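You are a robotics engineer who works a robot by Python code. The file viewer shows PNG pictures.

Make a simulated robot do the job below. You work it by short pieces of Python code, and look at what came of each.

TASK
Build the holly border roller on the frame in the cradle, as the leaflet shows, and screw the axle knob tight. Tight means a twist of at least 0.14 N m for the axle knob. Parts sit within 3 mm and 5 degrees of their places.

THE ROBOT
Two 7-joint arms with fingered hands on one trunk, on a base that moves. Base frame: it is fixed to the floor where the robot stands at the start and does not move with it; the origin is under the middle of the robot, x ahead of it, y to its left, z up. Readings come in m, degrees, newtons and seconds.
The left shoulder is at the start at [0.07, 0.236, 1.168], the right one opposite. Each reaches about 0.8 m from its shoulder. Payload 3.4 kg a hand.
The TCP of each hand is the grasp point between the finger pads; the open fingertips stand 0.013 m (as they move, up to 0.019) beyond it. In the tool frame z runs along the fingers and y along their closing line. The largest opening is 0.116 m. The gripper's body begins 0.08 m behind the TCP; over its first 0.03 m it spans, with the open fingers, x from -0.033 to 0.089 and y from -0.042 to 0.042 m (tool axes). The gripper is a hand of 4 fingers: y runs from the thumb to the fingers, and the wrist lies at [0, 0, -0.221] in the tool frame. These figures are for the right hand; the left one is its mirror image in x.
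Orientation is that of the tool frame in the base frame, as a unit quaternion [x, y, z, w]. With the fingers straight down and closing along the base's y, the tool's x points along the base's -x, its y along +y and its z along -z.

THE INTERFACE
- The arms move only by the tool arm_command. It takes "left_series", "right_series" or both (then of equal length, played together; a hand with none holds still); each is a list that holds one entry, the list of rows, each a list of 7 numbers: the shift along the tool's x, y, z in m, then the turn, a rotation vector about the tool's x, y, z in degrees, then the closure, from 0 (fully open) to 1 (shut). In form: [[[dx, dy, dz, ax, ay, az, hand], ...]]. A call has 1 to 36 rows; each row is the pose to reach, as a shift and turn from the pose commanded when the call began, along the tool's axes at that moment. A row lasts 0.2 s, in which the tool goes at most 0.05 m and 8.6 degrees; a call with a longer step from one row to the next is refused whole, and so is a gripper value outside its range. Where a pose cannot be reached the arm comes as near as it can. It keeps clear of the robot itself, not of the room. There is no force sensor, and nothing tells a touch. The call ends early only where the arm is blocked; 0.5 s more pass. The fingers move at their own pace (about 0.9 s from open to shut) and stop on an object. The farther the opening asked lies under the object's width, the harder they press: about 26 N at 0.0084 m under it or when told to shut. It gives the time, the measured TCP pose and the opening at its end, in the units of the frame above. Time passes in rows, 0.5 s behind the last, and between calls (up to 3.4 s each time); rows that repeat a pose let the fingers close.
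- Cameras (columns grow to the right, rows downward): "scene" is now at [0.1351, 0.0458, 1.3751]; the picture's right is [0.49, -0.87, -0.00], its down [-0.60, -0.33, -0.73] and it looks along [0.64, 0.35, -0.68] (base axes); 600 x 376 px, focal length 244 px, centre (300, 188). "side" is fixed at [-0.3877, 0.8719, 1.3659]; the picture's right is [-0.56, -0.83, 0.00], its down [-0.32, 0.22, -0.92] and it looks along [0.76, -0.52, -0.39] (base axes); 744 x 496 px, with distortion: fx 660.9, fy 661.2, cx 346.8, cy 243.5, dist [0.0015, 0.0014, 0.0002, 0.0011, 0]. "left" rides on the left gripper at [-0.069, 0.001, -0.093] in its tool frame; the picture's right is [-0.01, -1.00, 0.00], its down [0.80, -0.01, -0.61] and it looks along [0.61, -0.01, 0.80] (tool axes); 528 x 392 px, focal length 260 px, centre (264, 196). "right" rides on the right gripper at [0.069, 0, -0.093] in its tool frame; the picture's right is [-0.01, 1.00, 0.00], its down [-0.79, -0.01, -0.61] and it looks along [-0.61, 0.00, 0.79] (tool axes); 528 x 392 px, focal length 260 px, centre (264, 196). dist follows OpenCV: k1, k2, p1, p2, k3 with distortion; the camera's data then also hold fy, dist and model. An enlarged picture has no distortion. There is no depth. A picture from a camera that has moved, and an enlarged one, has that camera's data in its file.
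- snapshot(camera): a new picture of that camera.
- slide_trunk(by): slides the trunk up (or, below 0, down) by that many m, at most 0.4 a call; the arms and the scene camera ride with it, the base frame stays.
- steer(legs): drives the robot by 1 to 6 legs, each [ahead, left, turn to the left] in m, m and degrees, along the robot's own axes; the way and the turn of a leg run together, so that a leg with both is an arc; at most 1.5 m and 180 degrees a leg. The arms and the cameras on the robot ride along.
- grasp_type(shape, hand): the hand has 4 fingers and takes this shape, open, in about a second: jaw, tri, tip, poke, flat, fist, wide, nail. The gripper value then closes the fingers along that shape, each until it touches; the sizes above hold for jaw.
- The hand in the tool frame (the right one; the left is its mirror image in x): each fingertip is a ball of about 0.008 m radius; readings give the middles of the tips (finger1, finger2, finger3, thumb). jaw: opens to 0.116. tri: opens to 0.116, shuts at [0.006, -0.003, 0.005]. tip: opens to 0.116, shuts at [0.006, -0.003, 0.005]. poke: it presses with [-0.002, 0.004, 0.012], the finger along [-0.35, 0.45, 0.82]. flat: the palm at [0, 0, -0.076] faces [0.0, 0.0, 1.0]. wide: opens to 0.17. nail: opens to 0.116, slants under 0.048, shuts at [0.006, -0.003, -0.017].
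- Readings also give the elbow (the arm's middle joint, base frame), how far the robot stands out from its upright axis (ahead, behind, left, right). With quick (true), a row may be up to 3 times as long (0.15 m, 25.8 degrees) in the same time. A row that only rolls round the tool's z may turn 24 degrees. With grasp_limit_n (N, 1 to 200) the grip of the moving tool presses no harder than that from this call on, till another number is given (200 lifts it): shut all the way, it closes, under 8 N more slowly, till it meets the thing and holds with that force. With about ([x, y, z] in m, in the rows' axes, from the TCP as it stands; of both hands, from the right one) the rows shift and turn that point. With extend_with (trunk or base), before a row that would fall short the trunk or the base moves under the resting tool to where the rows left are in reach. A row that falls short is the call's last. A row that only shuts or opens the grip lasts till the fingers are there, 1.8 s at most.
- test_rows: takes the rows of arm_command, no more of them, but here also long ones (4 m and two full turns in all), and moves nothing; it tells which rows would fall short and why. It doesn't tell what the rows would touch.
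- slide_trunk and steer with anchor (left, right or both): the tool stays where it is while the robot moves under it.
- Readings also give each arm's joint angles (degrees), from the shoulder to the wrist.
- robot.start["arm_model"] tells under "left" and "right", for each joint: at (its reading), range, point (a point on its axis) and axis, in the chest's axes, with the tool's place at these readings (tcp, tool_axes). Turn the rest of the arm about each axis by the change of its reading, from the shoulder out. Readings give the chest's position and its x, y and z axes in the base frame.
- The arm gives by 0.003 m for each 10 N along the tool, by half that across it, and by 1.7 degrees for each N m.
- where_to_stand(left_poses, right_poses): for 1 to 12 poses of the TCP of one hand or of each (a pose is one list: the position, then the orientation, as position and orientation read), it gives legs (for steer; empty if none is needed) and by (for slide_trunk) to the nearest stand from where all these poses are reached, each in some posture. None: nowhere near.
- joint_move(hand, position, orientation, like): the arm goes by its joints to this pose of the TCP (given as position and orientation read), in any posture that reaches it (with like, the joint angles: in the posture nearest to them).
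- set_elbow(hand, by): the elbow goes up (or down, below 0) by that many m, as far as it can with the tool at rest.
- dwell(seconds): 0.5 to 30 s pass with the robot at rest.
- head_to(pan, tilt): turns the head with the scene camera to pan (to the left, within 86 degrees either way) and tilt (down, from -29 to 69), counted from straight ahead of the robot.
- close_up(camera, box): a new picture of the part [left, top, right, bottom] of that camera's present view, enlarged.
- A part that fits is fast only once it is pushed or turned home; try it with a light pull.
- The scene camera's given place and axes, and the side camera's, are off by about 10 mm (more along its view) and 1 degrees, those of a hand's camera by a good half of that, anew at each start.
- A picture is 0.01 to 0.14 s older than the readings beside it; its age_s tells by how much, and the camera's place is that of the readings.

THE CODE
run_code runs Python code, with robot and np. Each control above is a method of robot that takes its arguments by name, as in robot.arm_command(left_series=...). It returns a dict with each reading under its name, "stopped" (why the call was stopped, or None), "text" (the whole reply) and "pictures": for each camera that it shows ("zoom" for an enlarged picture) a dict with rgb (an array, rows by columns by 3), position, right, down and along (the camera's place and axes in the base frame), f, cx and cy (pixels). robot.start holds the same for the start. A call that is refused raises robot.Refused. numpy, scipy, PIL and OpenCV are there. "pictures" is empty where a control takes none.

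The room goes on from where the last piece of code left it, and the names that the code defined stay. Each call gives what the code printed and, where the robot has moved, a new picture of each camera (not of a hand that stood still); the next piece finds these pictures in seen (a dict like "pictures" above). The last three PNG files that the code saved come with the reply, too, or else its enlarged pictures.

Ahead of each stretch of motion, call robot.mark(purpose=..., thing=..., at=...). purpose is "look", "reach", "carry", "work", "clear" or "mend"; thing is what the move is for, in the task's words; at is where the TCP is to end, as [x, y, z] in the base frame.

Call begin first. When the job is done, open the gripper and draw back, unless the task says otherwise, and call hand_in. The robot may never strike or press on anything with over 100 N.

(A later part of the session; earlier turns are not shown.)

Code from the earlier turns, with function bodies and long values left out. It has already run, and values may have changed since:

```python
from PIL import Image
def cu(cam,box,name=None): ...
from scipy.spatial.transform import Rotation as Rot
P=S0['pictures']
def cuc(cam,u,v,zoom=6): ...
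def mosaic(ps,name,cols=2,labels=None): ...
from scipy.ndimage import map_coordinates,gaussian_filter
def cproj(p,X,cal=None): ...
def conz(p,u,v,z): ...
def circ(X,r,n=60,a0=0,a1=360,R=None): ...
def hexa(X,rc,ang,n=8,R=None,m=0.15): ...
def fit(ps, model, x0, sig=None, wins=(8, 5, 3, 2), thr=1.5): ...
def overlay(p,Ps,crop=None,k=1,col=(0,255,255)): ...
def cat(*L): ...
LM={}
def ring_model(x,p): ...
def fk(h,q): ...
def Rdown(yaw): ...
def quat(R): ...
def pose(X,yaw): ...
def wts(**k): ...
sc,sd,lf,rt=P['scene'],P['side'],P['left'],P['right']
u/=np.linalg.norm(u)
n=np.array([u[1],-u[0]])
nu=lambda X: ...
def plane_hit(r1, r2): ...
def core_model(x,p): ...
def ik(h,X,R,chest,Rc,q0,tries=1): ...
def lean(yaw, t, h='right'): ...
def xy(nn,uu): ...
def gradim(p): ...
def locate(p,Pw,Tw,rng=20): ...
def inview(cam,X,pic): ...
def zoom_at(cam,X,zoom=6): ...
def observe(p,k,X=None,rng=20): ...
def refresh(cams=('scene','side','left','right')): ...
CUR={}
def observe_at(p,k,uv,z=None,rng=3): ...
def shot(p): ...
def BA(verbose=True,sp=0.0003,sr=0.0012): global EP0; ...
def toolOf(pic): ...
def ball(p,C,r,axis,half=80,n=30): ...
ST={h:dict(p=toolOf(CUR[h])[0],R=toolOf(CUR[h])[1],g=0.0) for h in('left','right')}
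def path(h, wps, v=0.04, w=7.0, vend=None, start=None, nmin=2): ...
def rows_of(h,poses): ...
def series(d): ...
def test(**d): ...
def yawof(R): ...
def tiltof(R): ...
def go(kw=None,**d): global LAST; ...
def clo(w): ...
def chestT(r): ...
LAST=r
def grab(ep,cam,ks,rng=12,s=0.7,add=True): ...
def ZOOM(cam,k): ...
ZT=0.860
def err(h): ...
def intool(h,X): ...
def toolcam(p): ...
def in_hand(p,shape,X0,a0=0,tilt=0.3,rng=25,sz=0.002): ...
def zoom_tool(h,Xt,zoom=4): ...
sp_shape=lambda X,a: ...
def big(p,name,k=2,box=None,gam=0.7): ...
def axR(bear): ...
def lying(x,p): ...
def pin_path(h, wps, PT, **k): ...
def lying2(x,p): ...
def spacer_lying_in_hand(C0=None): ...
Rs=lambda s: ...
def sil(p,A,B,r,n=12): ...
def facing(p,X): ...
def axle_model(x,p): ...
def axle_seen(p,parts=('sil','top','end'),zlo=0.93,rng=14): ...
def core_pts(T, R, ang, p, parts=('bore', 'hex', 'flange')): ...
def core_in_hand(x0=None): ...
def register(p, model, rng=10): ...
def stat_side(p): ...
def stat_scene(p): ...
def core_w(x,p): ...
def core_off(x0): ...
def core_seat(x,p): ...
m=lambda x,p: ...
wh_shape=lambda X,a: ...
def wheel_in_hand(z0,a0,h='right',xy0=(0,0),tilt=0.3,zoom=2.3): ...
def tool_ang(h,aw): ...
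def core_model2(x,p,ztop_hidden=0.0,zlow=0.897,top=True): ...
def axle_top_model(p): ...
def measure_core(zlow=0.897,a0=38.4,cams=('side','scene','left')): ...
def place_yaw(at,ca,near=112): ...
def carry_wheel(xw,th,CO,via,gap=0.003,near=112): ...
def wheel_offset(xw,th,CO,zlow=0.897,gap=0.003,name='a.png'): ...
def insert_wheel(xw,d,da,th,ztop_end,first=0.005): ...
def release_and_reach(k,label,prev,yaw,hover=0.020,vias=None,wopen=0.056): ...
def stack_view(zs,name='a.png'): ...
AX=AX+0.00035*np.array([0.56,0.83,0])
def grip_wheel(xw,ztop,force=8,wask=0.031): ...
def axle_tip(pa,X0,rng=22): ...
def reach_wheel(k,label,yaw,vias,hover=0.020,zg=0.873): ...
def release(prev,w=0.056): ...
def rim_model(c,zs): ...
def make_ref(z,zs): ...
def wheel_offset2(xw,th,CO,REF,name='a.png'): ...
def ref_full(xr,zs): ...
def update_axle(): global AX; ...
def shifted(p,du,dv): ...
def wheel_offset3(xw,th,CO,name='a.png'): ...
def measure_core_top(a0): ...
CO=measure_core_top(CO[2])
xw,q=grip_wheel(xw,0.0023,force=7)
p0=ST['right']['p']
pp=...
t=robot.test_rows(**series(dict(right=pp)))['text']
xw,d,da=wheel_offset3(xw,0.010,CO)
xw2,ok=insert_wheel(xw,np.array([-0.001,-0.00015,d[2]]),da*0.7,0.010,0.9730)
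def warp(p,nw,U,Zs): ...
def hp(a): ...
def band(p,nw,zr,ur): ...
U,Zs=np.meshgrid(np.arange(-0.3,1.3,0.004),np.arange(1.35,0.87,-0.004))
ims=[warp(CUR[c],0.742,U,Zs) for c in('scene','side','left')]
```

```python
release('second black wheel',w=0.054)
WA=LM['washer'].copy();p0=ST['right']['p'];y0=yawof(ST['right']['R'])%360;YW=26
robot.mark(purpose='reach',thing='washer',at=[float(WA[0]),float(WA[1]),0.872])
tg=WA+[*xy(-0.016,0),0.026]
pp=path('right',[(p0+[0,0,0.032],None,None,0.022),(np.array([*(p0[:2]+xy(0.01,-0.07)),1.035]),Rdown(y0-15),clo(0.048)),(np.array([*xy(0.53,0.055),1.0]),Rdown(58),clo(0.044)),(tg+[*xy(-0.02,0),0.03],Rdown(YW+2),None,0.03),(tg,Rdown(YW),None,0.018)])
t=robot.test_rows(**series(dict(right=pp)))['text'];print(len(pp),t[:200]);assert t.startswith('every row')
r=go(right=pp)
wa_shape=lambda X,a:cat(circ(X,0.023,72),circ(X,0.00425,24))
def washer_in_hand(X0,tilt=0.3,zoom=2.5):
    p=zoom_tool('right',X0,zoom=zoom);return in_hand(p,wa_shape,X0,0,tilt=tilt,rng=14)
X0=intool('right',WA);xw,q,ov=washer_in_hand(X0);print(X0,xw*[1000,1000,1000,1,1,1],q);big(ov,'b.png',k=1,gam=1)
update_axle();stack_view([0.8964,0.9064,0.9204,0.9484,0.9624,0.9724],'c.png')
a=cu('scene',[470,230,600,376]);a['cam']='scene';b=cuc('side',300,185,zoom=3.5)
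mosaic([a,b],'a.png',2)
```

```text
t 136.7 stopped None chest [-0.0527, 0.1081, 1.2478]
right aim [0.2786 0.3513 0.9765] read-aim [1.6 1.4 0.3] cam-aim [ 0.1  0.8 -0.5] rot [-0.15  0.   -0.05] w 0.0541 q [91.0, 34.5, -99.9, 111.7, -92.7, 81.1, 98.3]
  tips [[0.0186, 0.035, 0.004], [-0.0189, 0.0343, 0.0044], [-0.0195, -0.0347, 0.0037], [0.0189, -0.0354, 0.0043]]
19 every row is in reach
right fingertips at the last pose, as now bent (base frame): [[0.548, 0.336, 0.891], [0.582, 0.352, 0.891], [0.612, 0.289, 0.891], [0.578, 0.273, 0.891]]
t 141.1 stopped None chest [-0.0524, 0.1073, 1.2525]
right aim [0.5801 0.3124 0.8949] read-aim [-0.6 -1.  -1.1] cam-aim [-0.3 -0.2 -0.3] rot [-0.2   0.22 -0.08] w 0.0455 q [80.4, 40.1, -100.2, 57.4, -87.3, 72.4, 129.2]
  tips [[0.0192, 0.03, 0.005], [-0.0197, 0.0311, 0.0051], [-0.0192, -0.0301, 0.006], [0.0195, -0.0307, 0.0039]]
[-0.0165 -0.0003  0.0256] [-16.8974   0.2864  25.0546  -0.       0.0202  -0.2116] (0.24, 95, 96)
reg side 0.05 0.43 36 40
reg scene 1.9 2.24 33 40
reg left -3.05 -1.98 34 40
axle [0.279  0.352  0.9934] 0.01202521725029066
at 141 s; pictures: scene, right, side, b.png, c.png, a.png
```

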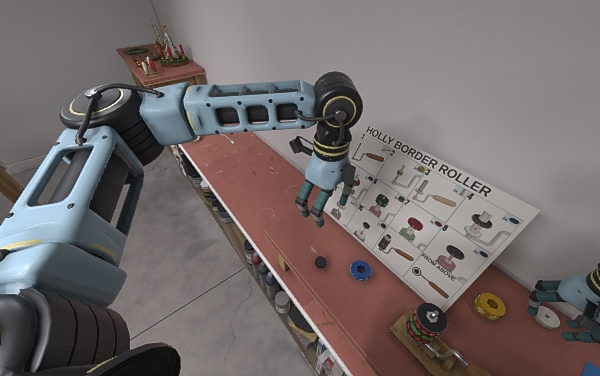

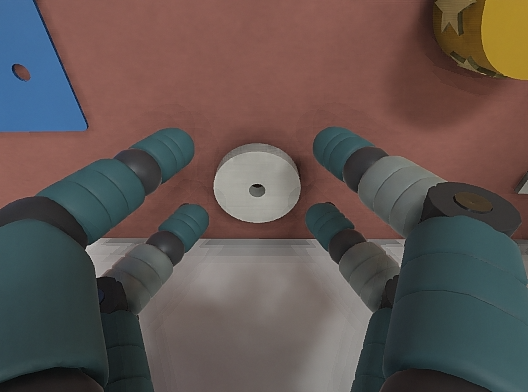

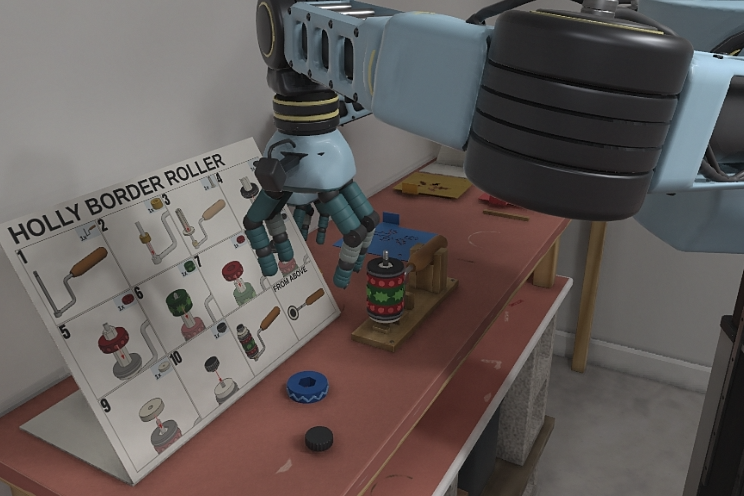

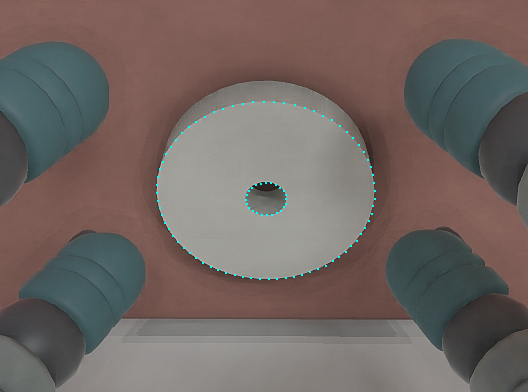

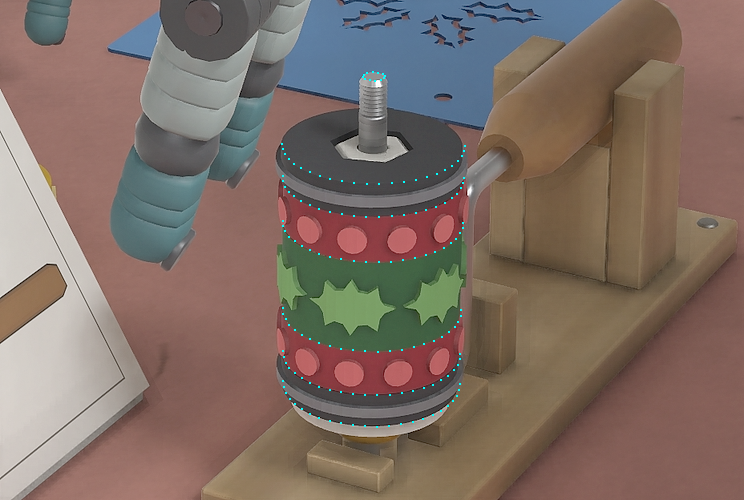

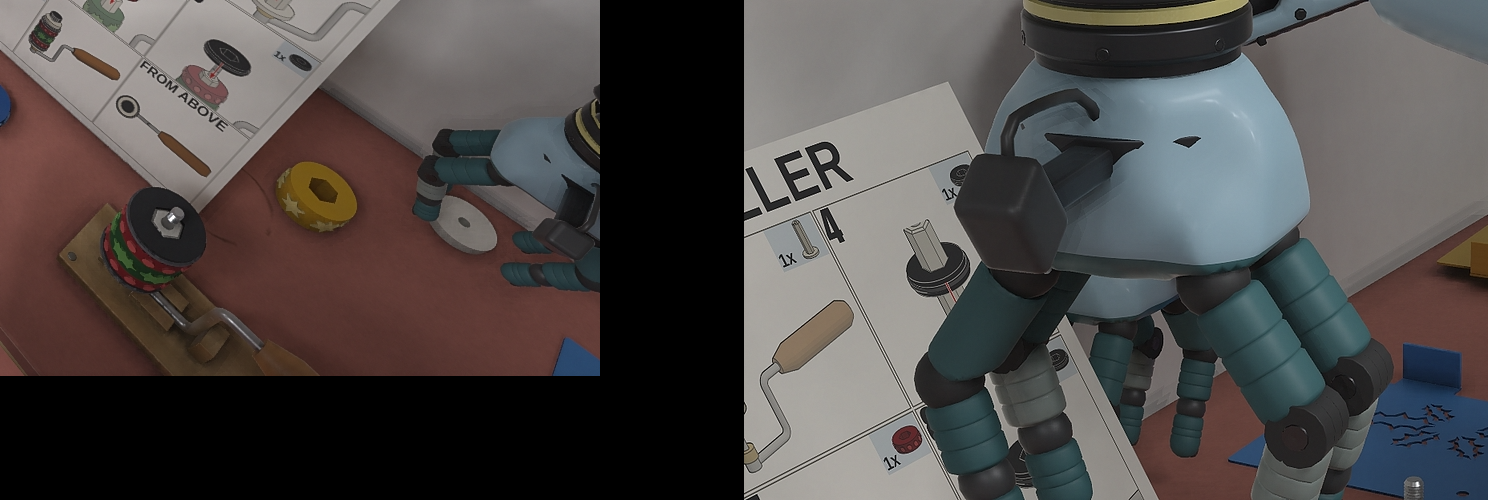

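```python
q_=toolcam(zoom_tool('right',xw[:3],zoom=3.5))
xt,qq=fit([q_],lambda x,p:circ(xw[:3]+[0,0,x[0]],0.023,30,-55,55),[0.009],[.002],wins=(6,3,2));print('thickness',xt,qq)
TW=float(xt[0]);Rw_=ST['right']['R'];p0=ST['right']['p']
ztop=0.0121-TW
tg=p0+Rw_@np.array([xw[0]+0.0005,xw[1]+0.0002,xw[2]+0.0002-ztop])
pp=path('right',[(tg+[0,0,0.013],None,None,0.009),(tg,None,None,0.006)])
r=go(right=pp)
xw,q,ov=washer_in_hand([0,0,ztop]);print(xw*[1000,1000,1000,1,1,1],q,'table at',xw[2]+TW);big(ov,'b.png',k=2,gam=1)
```

```text
thickness [0.009] (0.24, 30, 30)
t 142.9 stopped None chest [-0.0529, 0.1073, 1.2526]
right aim [0.5946 0.3201 0.8728] read-aim [1.7 0.6 0.1] cam-aim [1.9 0.8 0.4] rot [-0.19  0.22 -0.18] w 0.0456 q [77.1, 32.8, -99.1, 42.9, -85.6, 71.2, 122.0]
  tips [[0.0192, 0.03, 0.005], [-0.0197, 0.0311, 0.0051], [-0.0184, -0.0316, 0.0055], [0.0195, -0.0307, 0.0039]]
[ 2.2053 -0.5729  3.899   0.      0.0307 -0.2508] (0.24, 96, 96) table at 0.01287030791728276
at 143 s; pictures: scene, right, side, b.png
```

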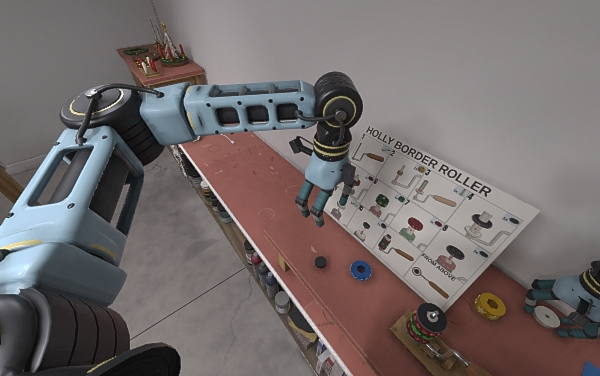

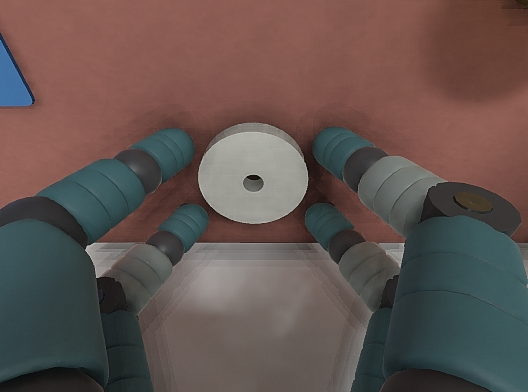

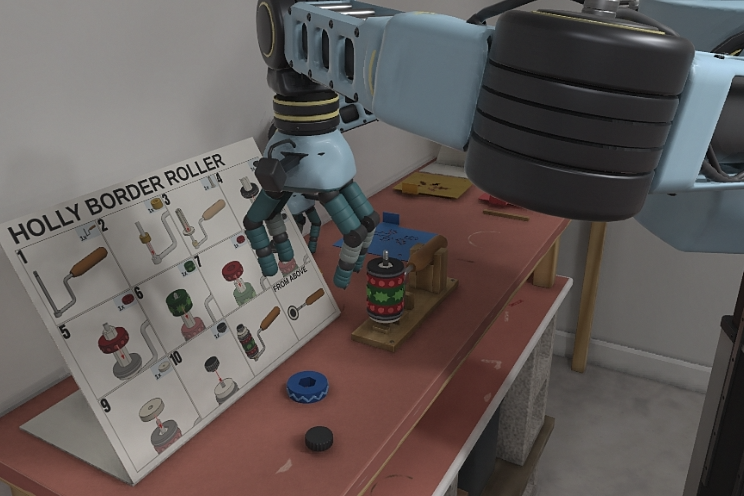

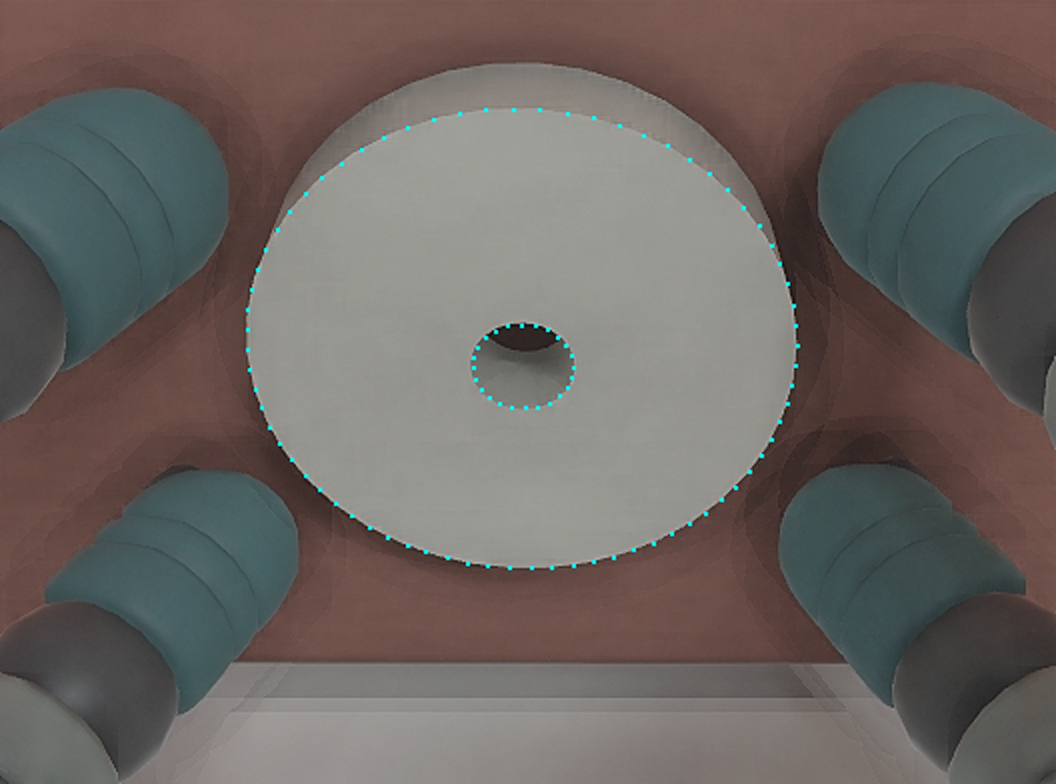

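```python
p0=ST['right']['p'];tg=p0+Rw_@np.array([0.0018,-0.0003,0.0005])
r=go(kw=dict(grasp_limit_n=6),right=[(tg,Rw_,clo(0.038)),(tg,Rw_,clo(0.021))])
xw,q,ov=washer_in_hand([0,0,0.0033],tilt=1.5);print(xw*[1000,1000,1000,1,1,1],q);big(ov,'a.png',k=1.5,gam=1)
if q[1]>55 and np.abs(xw[4:]).max()<2 and xw[2]<0.0042:
    robot.mark(purpose='carry',thing='washer',at=[AX[0],AX[1],0.985])
    g=ST['right']['g'];r=go(right=[(tg+[*xy(-dn,0),dz],Rw_,g) for dn,dz in((0,0.004),(0.001,0.011),(0.005,0.019))])
    xw2,q,ov=washer_in_hand(xw[:3],tilt=1.5);print(xw2*[1000,1000,1000,1,1,1],q);big(ov,'b.png',k=1.5,gam=1)
```

```text
t 144.0 stopped None chest [-0.0526, 0.1074, 1.2525]
right aim [0.5931 0.319  0.8723] read-aim [ 1.3  0.  -0.3] cam-aim [ 1.1  0.8 -0.5] rot [-0.13  0.15 -0.19] w 0.0312 q [77.2, 33.5, -99.2, 44.3, -85.8, 71.0, 122.7]
  tips [[0.0186, 0.0207, 0.0032], [-0.019, 0.0194, 0.0032], [-0.0184, -0.021, 0.0036], [0.019, -0.0217, 0.0036]]
[ 0.5158 -0.5431  3.4483  0.     -0.0732 -0.3152] (0.29, 78, 96)
t 145.1 stopped None chest [-0.0525, 0.1073, 1.2525]
right aim [0.5885 0.3169 0.8913] read-aim [-0.1 -0.2  1.1] cam-aim [ 0.9  0.7 -0.7] rot [-0.1   0.15 -0.22] w 0.0308 q [79.5, 36.9, -99.4, 51.0, -86.6, 72.5, 126.0]
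  tips [[0.0186, 0.0207, 0.0032], [-0.0192, 0.0199, 0.0027], [-0.0184, -0.021, 0.0036], [0.019, -0.0217, 0.0036]]
[ 0.504  -0.4798  3.5977  0.      0.3645 -0.2755] (0.25, 79, 96)
at 145 s; pictures: scene, right, side, a.png, b.png
```

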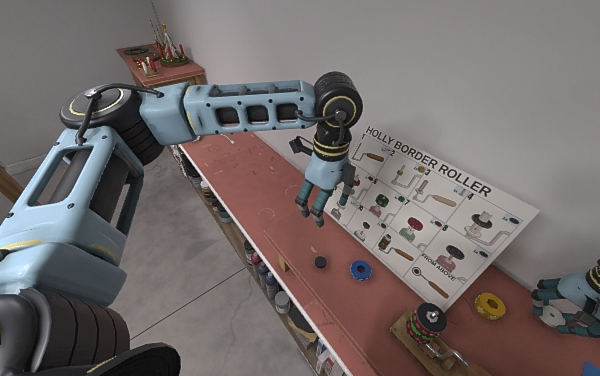

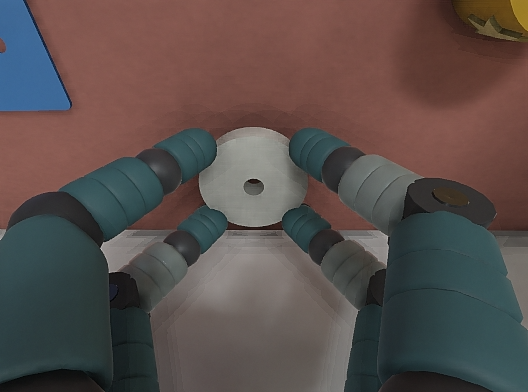

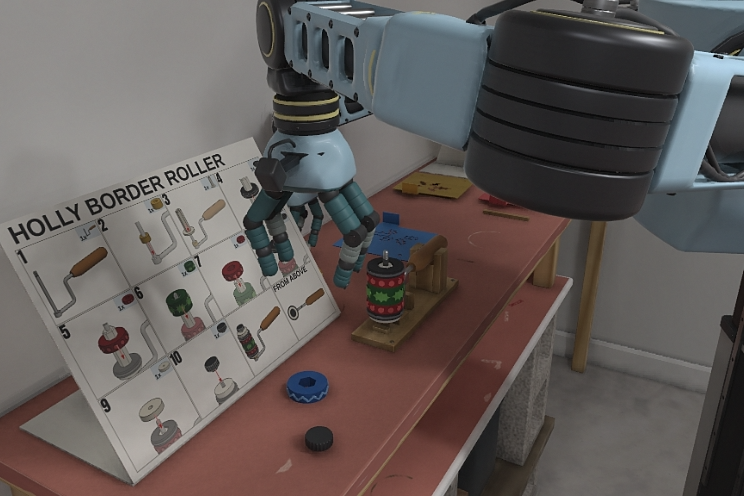

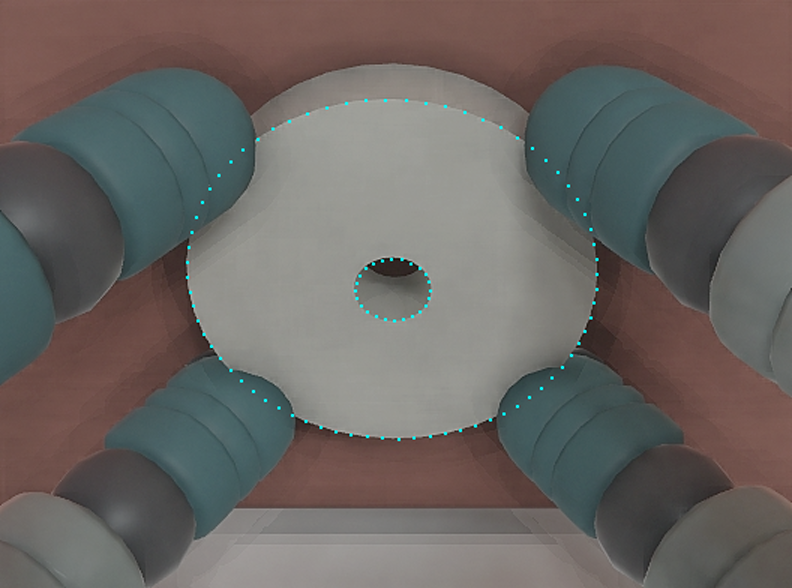

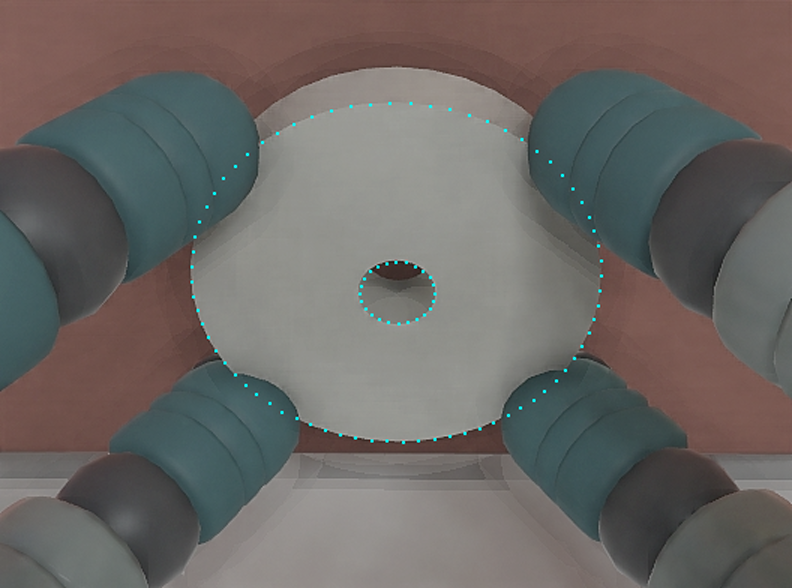

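```python
pp=path('right',[(np.array([*xy(0.60,0.044),0.897]),Rdown(42),None),(np.array([*xy(0.535,0.048),0.91]),Rdown(62),None)],v=0.026,w=6.5)
r=go(right=pp)
xw3,q,ov=washer_in_hand(xw2[:3],tilt=1.5);print(xw3*[1000,1000,1000,1,1,1],q);big(ov,'b.png',k=1.5,gam=1)
```

```text
t 148.0 stopped None chest [-0.0526, 0.1071, 1.2522]
right aim [0.4671 0.2652 0.91  ] read-aim [0.9 0.3 0. ] cam-aim [-0.3  0.6 -0.4] rot [-0.36  0.11  0.03] w 0.0304 q [85.3, 57.6, -104.8, 99.0, -95.6, 72.0, 118.2]
  tips [[0.0186, 0.0207, 0.0032], [-0.0191, 0.0193, 0.0027], [-0.0184, -0.021, 0.0036], [0.019, -0.0217, 0.0036]]
[ 0.4742 -0.6032  3.7387 -0.      0.1233 -0.6105] (0.27, 75, 96)
at 148 s; pictures: scene, right, side, b.png
```

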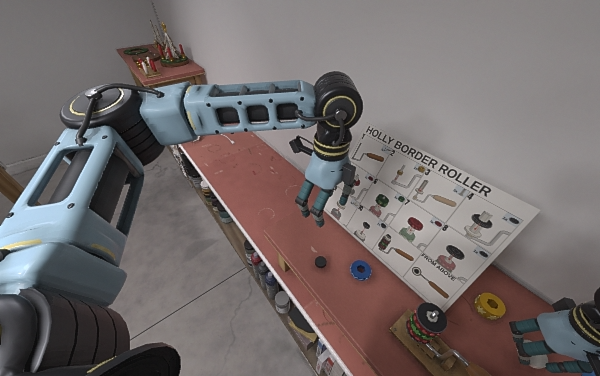

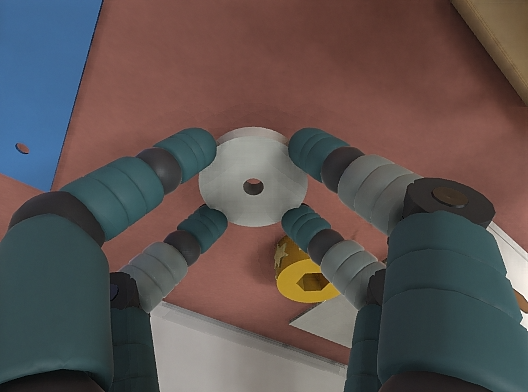

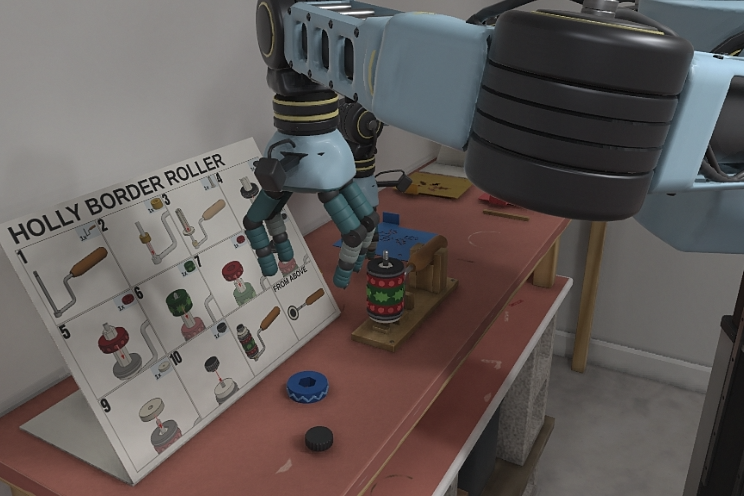

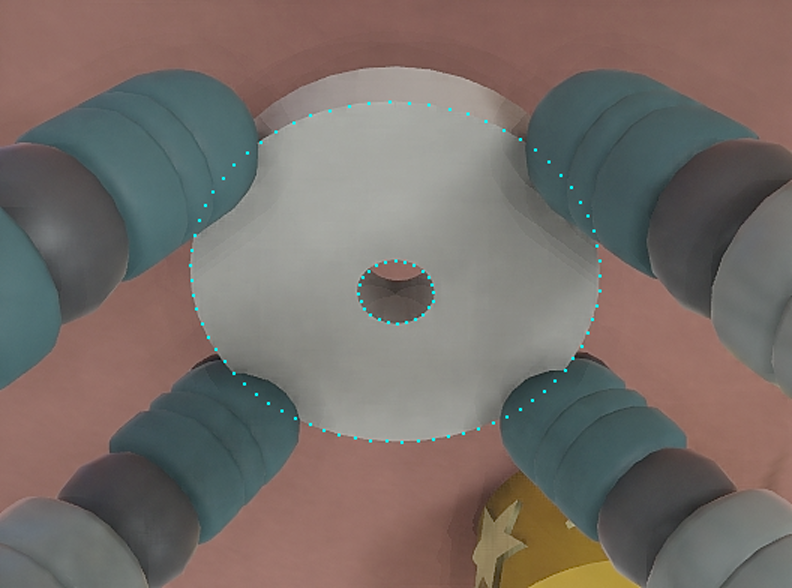

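```python
refresh()
qs=[register(zoom_at(c,np.array([AX[0],AX[1],0.97]),zoom=6 if c!='left' else 4.5),axle_top_model,rng=6) for c in('side','left','scene')]
def top_model(x,p):
    T=x[:3];a0=facing(p,T);return cat(circ(T,0.0256,60),hexa(T,0.012,x[3],5),circ(T-[0,0,0.010],0.0256,20,a0-55,a0+55))
TOP,q=fit(qs,top_model,[AX[0],AX[1],0.9724,40],[.001,.001,.001,2],wins=(4,3,2));print(TOP,q)
def REFW(p):
    T=TOP[:3];a0=facing(p,T)
    L=[circ(T,0.0256,40,a0-100,a0+100),circ(T-[0,0,0.010],0.0256,20,a0-55,a0+55),circ(T-[0,0,0.024],0.0256,20,a0-55,a0+55)]
    if p['cam'] in('side','left'): L.append(sil(p,AX-[0,0,0.012],AX-[0,0,0.021],0.004,8))
    return cat(*L)
Rp=Rdown(116);p0=ST['right']['p'];at=lambda z:np.array([AX[0]-0.0005,AX[1],z+0.009])-Rp@xw3[:3]
pp=path('right',[(np.array([*xy(0.51,0.055),0.98]),Rdown(78),None),(np.array([*xy(0.44,0.10),1.035]),Rdown(100),None),(at(1.018)+[*xy(0.004,-0.025),0],Rdown(114),None),(at(AX[2]+0.008),Rp,None,0.014),(at(AX[2]+0.003),Rp,None,0.008)],v=0.033)
t=robot.test_rows(**series(dict(right=pp)))['text'];print(len(pp),t[:100]);assert t.startswith('every row')
r=go(right=pp)
def washer_offset(X0):
    refresh(('left',))
    x,q,ov=washer_in_hand(X0,tilt=1.5);print('in hand',x*[1000,1000,1000,1,1,1],q)
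    pt,Rt=toolOf(CUR['right']);Ww=pt+Rt@x[:3];up=-(Rt@Rot.from_rotvec(np.radians([x[4],x[5],0])).as_matrix())[:,2];T=AX+[0,0,0.009]
    print('tilt',np.degrees(up[:2]).round(2),'kin',((T-Ww)*1000).round(2))
    qs=[register(zoom_at(c,np.array([AX[0],AX[1],0.985]),zoom=z),REFW,rng=5 if c!='right' else 7) for c,z in(('side',6),('scene',6),('left',4.5),('right',1.8))]
    def m(y,p_):
        X=y[:3];a0=facing(p_,X);return cat(circ(X,0.023,60),circ(X,0.0043,24),circ(X-up*0.009,0.023,20,a0-45,a0+45))
    out=[]
    for idx in([0,1],[0,3],[0,1,2,3]):
        y,q1=fit([qs[i] for i in idx],m,Ww,[.002,.002,.002],wins=(7,4,3,2));print(idx,((T-y)*1000).round(2),q1)
    mosaic([overlay(p_,np.vstack([m(y,p_)[0],REFW(p_)[0]])) for p_ in qs],'a.png',2)
    return x,T-y
xw4,d=washer_offset(xw3[:3])
```

```text
reg side -0.09 0.36 33 40
reg left -1.02 -0.92 35 40
reg scene 1.63 1.64 32 40
[ 0.2792  0.3521  0.9723 40.8102] (0.26, 285, 330)
13 every row is in reach
right fingertips at the last pose, as now bent (base frame): [[0.267, 0.326, 1
t 151.9 stopped None chest [-0.0548, 0.1089, 1.2527]
right aim [0.2778 0.3521 1.0091] read-aim [-1.1  1.8 -0.7] cam-aim [-0.3  1.2 -1.4] rot [ 0.09 -0.14 -0.2 ] w 0.0304 q [94.6, 34.6, -98.6, 112.5, -89.1, 83.0, 99.4]
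  tips [[0.0191, 0.0207, 0.0041], [-0.0191, 0.0193, 0.0027], [-0.0184, -0.021, 0.0036], [0.019, -0.0217, 0.0036]]
in hand [ 0.4034 -0.7236  3.8138 -0.     -0.1422 -0.1764] (0.23, 80, 96)
tilt [ 0.06 -0.19] kin [ 0.74 -1.3  -1.54]
reg side -0.06 0.06 84 96
reg scene 2.71 4.02 28 80
reg left -2.39 0.73 81 96
reg right 0.04 -1.23 42 80
[0, 1] [ 0.62 -1.45 -1.83] (0.45, 124, 208)
[0, 3] [ 0.81 -1.42 -1.84] (0.25, 157, 208)
[0, 1, 2, 3] [ 0.75 -1.42 -1.91] (0.29, 284, 416)
at 152 s; pictures: scene, right, side, a.png
```

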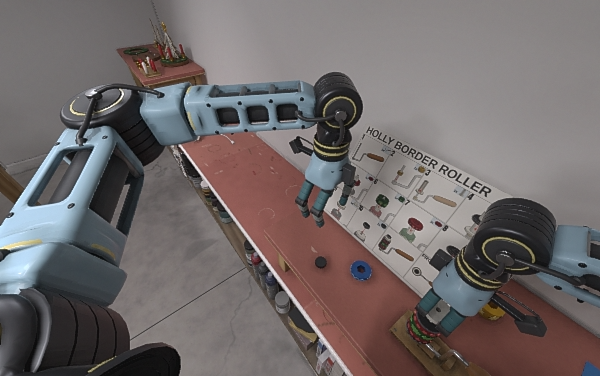

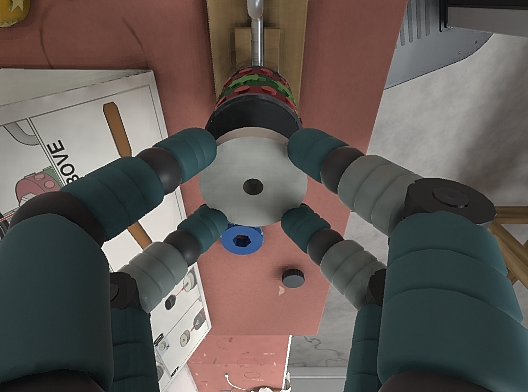

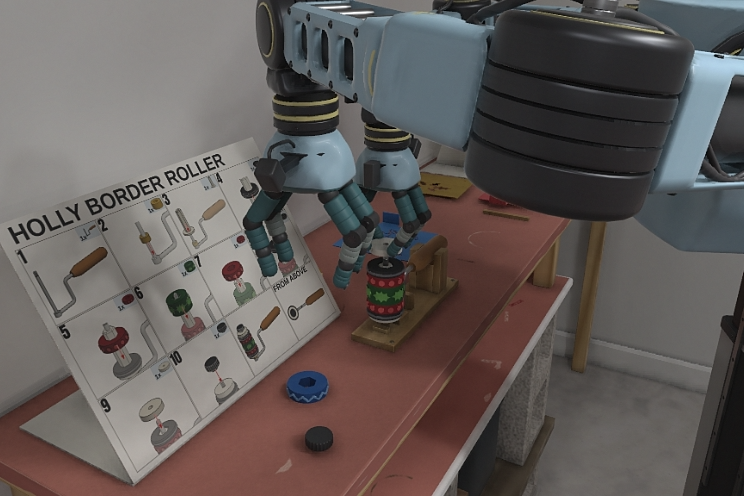

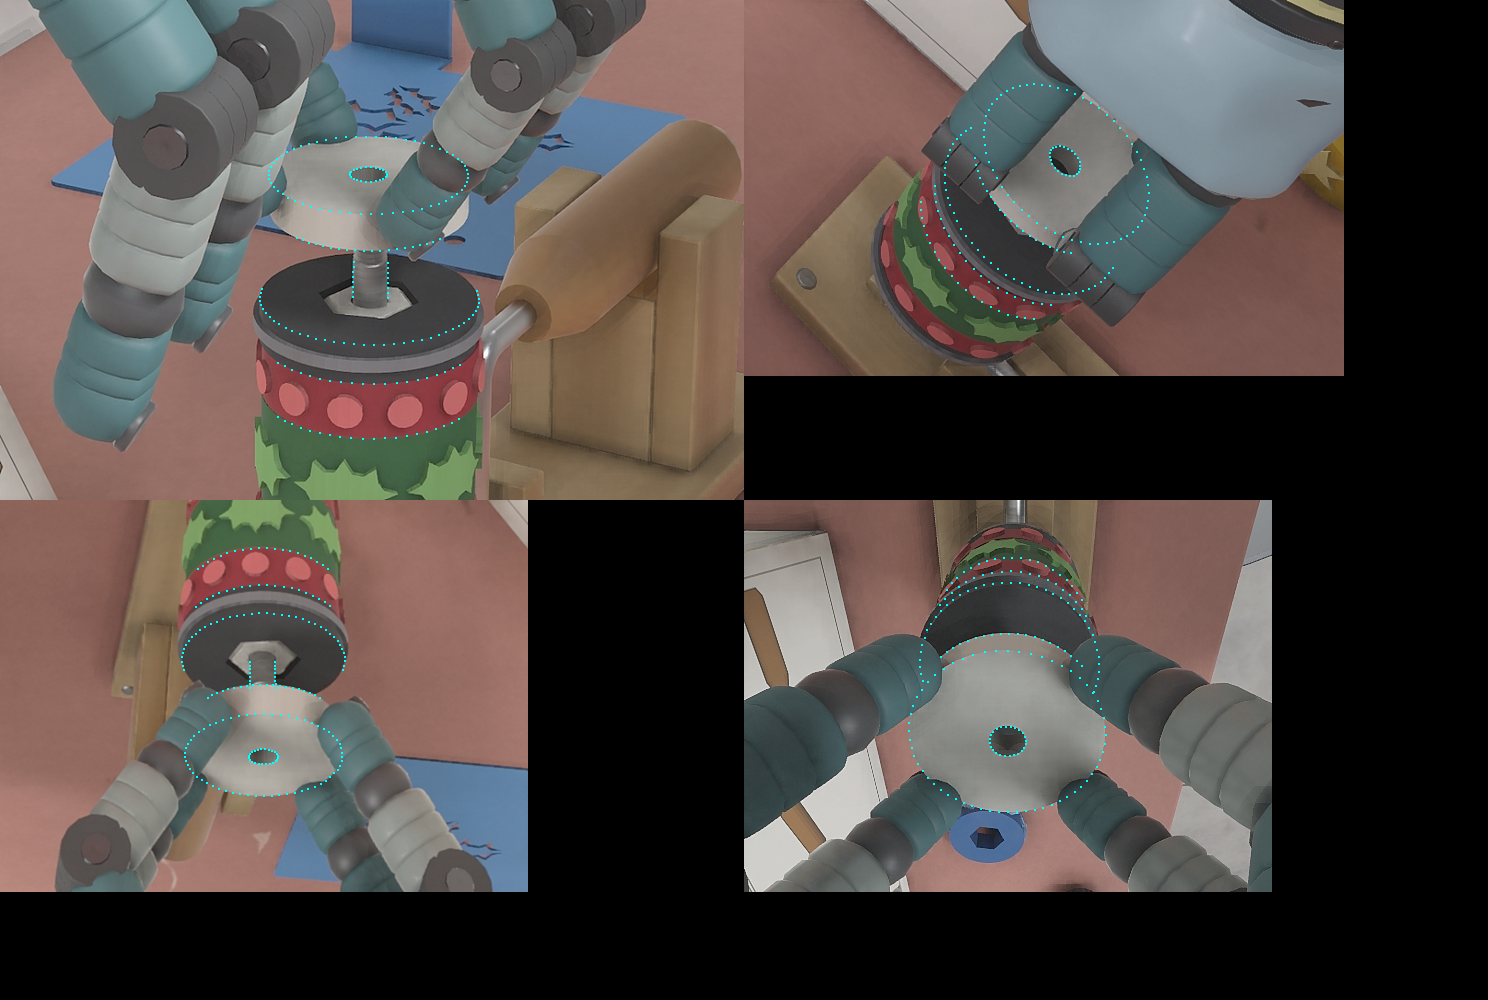

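```python
g=ST['right']['g'];p0=ST['right']['p']
r=go(right=[(p0+[d[0]*0.9,d[1]*0.9,-0.0006],Rp,g)])
xw5,d=washer_offset(xw4[:3])
if np.linalg.norm(d[:2])<0.0008:
    p0=ST['right']['p']+[d[0]*0.6,d[1]*0.6,0];dz=-d[2]+0.004
    r=go(right=[(p0-[0,0,dz*s],Rp,g) for s in(0.3,0.65,1.0)])
    xw6,q,ov=washer_in_hand(xw5[:3],tilt=1.5);print(xw6*[1000,1000,1000,1,1,1],q);big(ov,'b.png',k=1,gam=1)
    if abs(xw6[2]-xw5[2])<0.0006 and np.abs(xw6[4:]-xw5[4:]).max()<1.5:
        tg=p0-[0,0,-d[2]+AX[2]-0.9727]
        r=go(right=path('right',[(tg,None,None,0.007)]))
        xw7,q,ov=washer_in_hand(xw6[:3],tilt=1.5);print(xw7*[1000,1000,1000,1,1,1],q);big(ov,'b.png',k=1,gam=1)
        stack_view([0.9624,0.9724],'c.png')
```

```text
t 152.8 stopped None chest [-0.0547, 0.1089, 1.2527]
right aim [0.2785 0.3508 1.0085] read-aim [ 0.2 -0.1  0.1] cam-aim [ 1.2  0.6 -0.8] rot [ 0.08 -0.16 -0.21] w 0.0304 q [94.5, 35.1, -98.7, 112.9, -89.2, 82.9, 99.2]
  tips [[0.0191, 0.0207, 0.0041], [-0.0191, 0.0193, 0.0027], [-0.0184, -0.021, 0.0036], [0.019, -0.0217, 0.0036]]
in hand [ 0.3688 -0.6941  3.9144 -0.     -0.2621 -0.1842] (0.24, 74, 96)
tilt [ 0.16 -0.14] kin [-1.46  0.49 -1.42]
reg side -0.06 0.08 85 96
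reg scene 1.51 2.54 27 80
reg left -2.41 0.67 78 96
reg right -0.42 0.42 40 80
[0, 1] [-1.35  0.88 -0.62] (0.27, 126, 208)
[0, 3] [-1.3   0.38 -0.86] (0.49, 140, 208)
[0, 1, 2, 3] [-1.15  0.52 -0.84] (0.51, 237, 416)
at 153 s; pictures: scene, side, a.png
```

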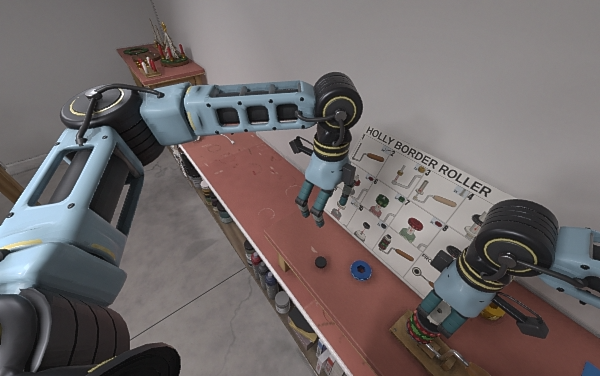

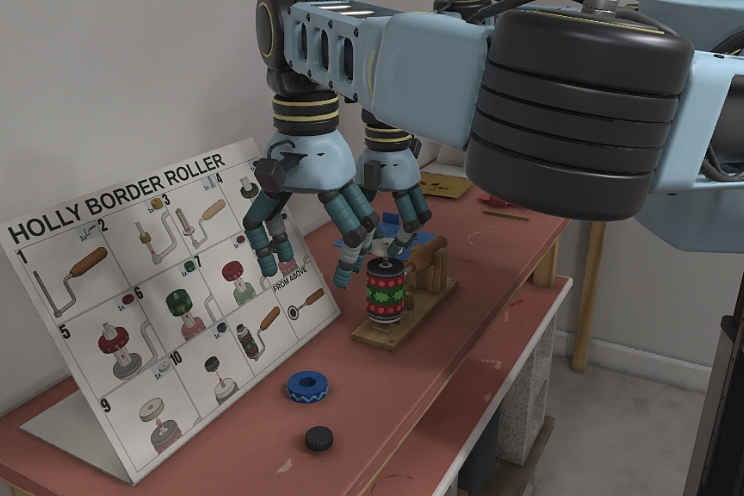

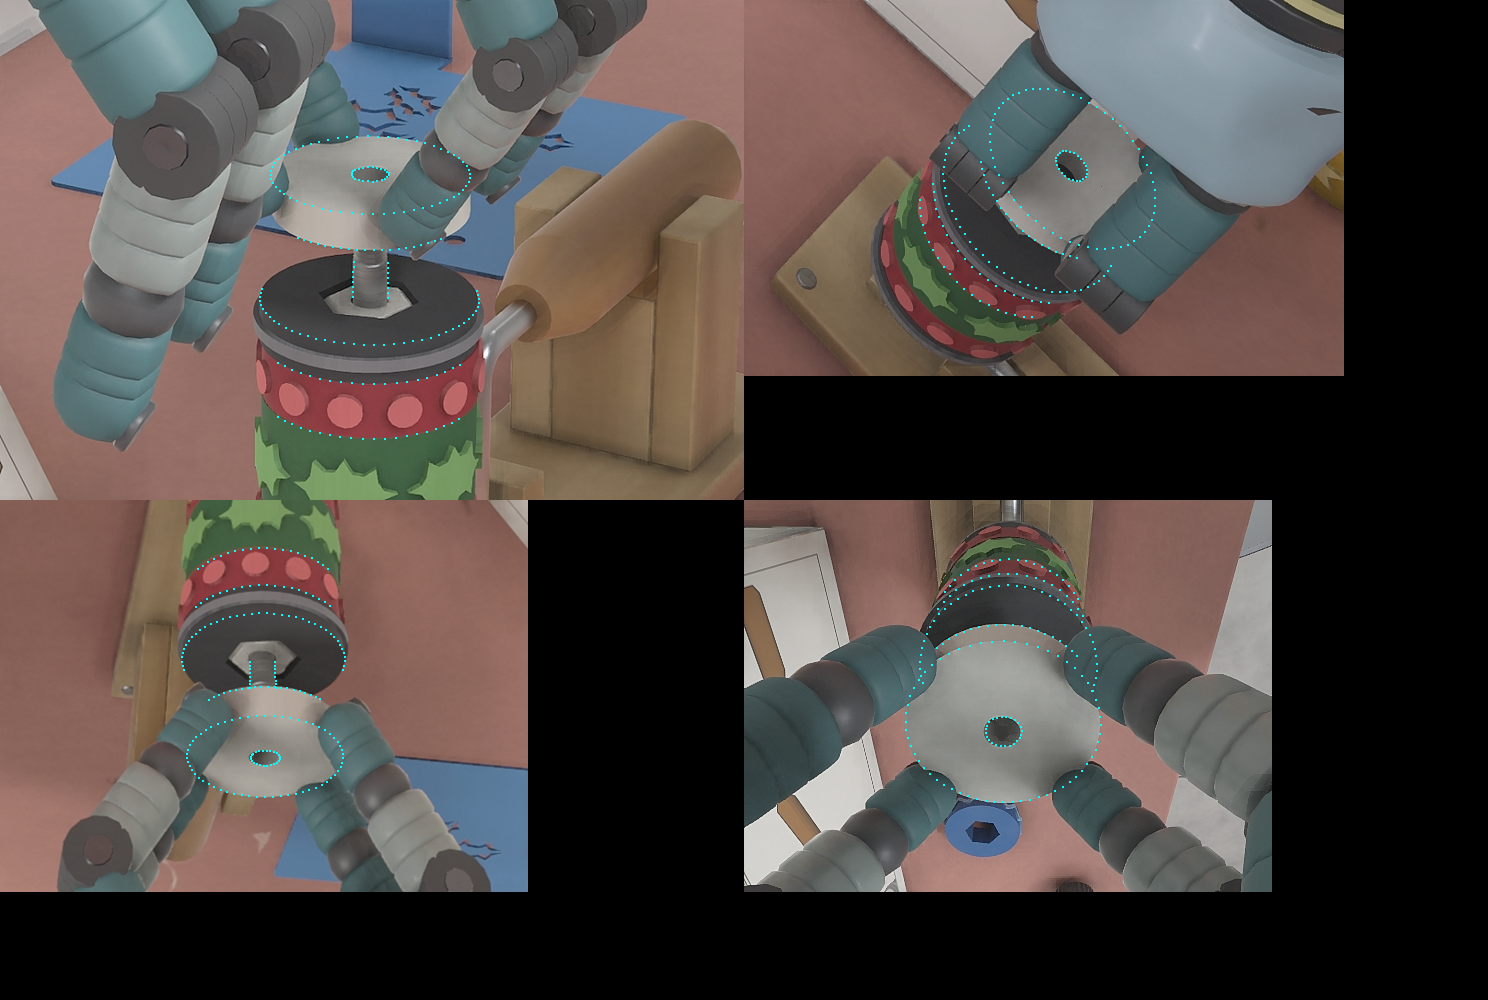

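```python
p0=ST['right']['p']+[-0.00075,0.00033,0];gap=0.0009
r=go(right=[(p0,Rp,g)]+[(p0-[0,0,dz],Rp,g) for dz in(0.0012,0.003,0.0048)])
xw6,q,ov=washer_in_hand(xw5[:3],tilt=1.5);print(xw6*[1000,1000,1000,1,1,1],q);big(ov,'b.png',k=1,gam=1)
xw6,d=washer_offset(xw6[:3])
```

```text
t 154.2 stopped None chest [-0.0548, 0.1089, 1.2527]
right aim [0.2777 0.3512 1.0037] read-aim [-0.   0.6  1.2] cam-aim [0.1 1.7 0.1] rot [ 0.1  -0.13 -0.17] w 0.03 q [94.1, 34.8, -98.9, 112.7, -89.7, 82.6, 99.4]
  tips [[0.0186, 0.0213, 0.0042], [-0.0177, 0.0193, 0.0044], [-0.0184, -0.021, 0.0036], [0.019, -0.0217, 0.0036]]
[ 0.3757 -0.5813  4.0165 -0.      0.3655 -0.0495] (0.32, 78, 96)
in hand [ 0.3783 -0.5771  4.0354  0.      0.3259 -0.0485] (0.26, 80, 96)
tilt [-0.4  -0.28] kin [ 0.54 -0.85  2.57]
reg side 0.04 0.05 80 96
reg scene 1.97 2.36 36 80
reg left -2.6 0.65 69 96
reg right -0.28 1.8 41 80
[0, 1] [0.17 0.04 3.52] (0.29, 126, 208)
[0, 3] [ 0.52 -0.67  3.16] (0.48, 145, 208)
[0, 1, 2, 3] [ 0.54 -0.61  3.1 ] (0.48, 246, 416)
at 154 s; pictures: scene, right, side, b.png, a.png
```

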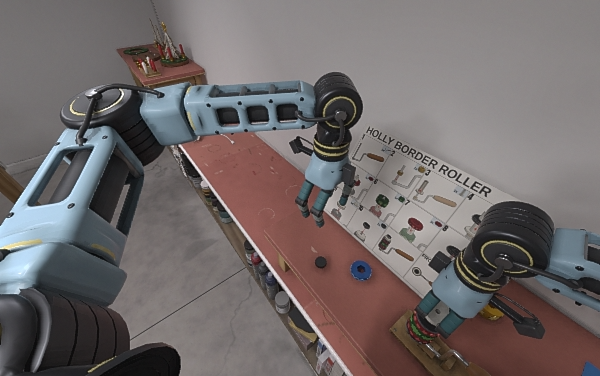

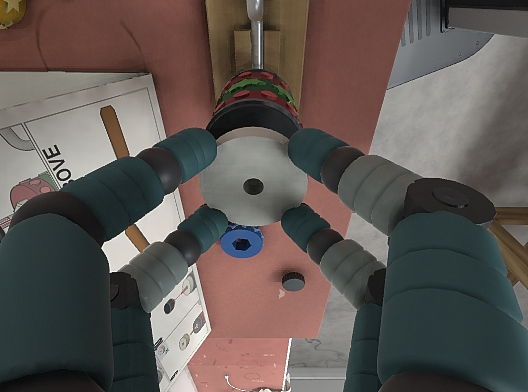

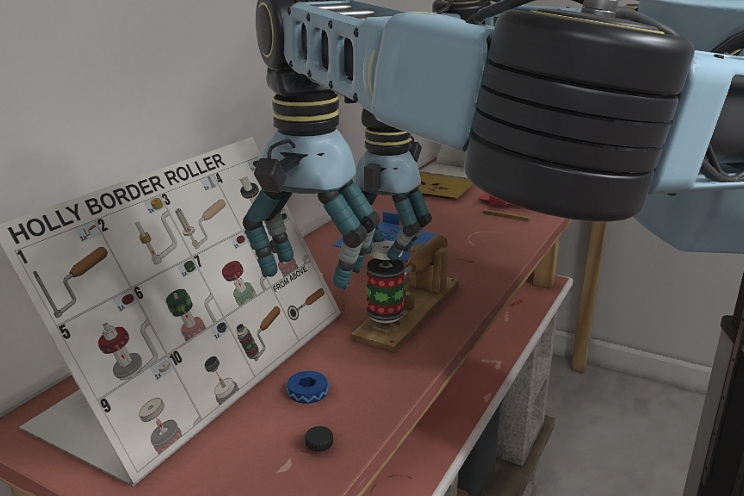

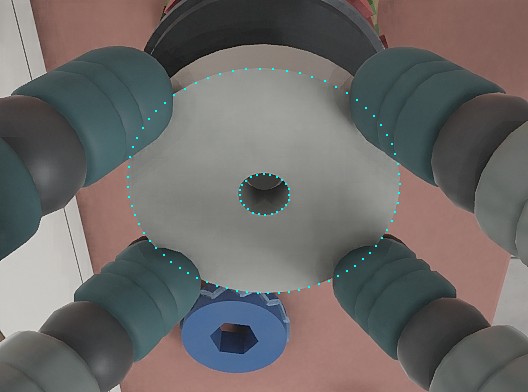

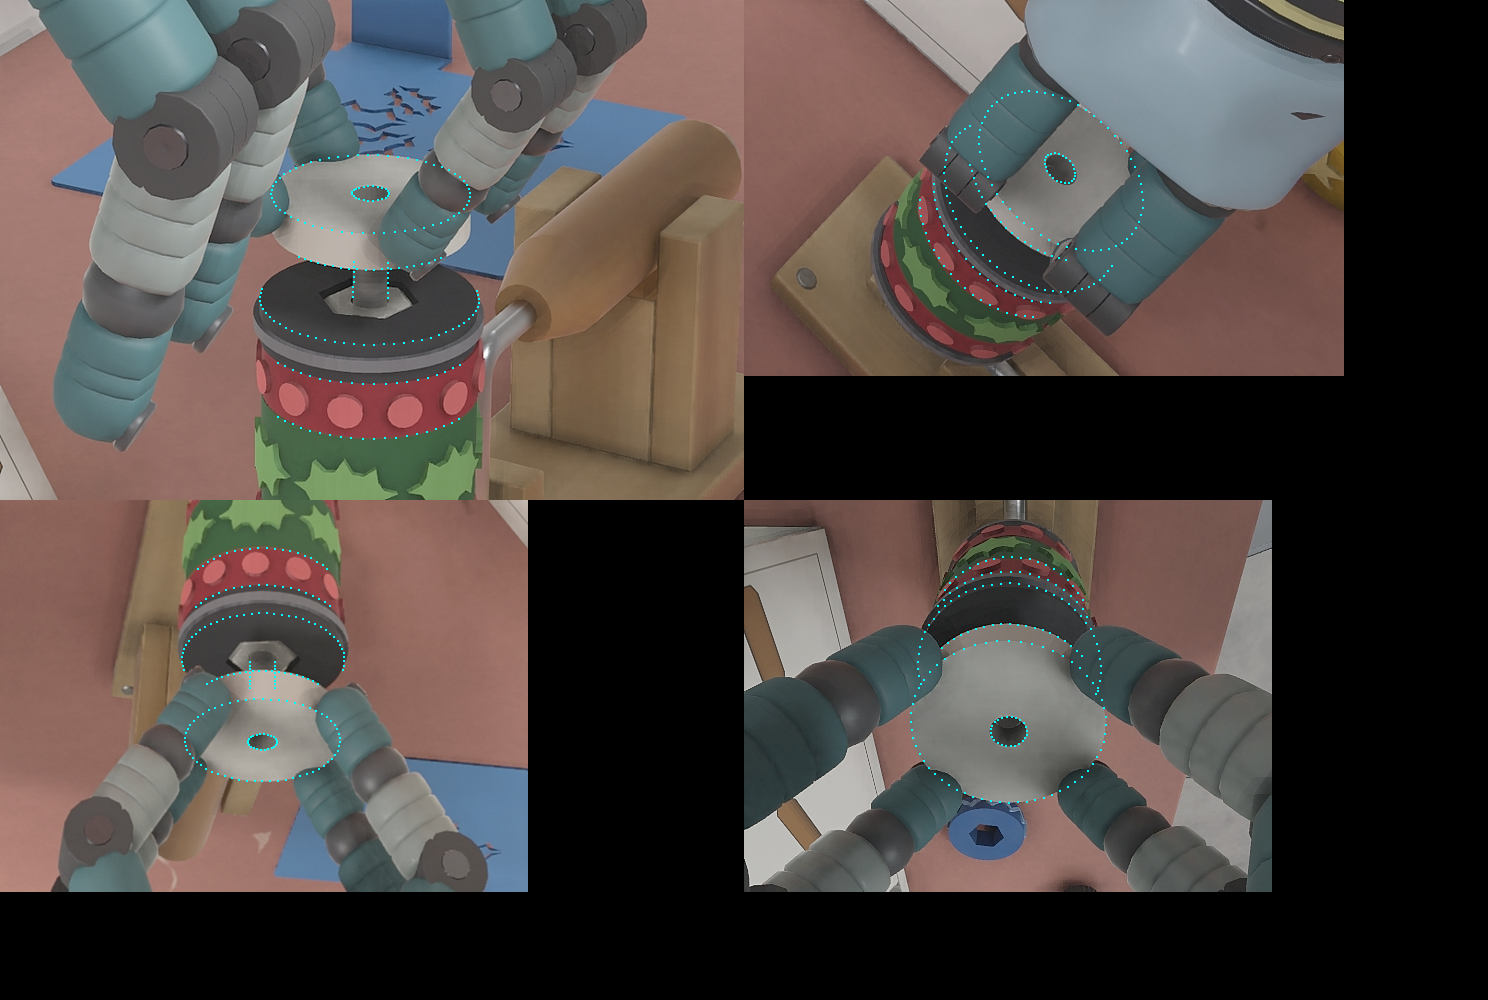

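```python
p0=ST['right']['p'];tg=p0+[0.0002,-0.0002,-0.0174]
r=go(right=path('right',[(tg,None,None,0.006)]))
xw7,q,ov=washer_in_hand(xw6[:3],tilt=1.5);print(xw7*[1000,1000,1000,1,1,1],q);big(ov,'b.png',k=1,gam=1)
stack_view([0.9624,0.9724],'c.png')
```

```text
t 155.9 stopped None chest [-0.055, 0.1088, 1.2526]
right aim [0.2779 0.351  0.9863] read-aim [-0.6 -0.9 -0. ] cam-aim [-0.5  0.1 -0.2] rot [ 0.14 -0.09 -0.22] w 0.0317 q [92.3, 34.6, -100.3, 112.6, -92.0, 80.9, 99.7]
  tips [[0.0184, 0.02, 0.003], [-0.0191, 0.0192, 0.0035], [-0.0194, -0.0205, 0.0037], [0.0181, -0.0224, 0.0035]]
[ 0.2966 -0.5773  2.1717  0.      1.8826 -1.0747] (0.27, 67, 96)
at 156 s; pictures: scene, right, side, b.png, c.png
```

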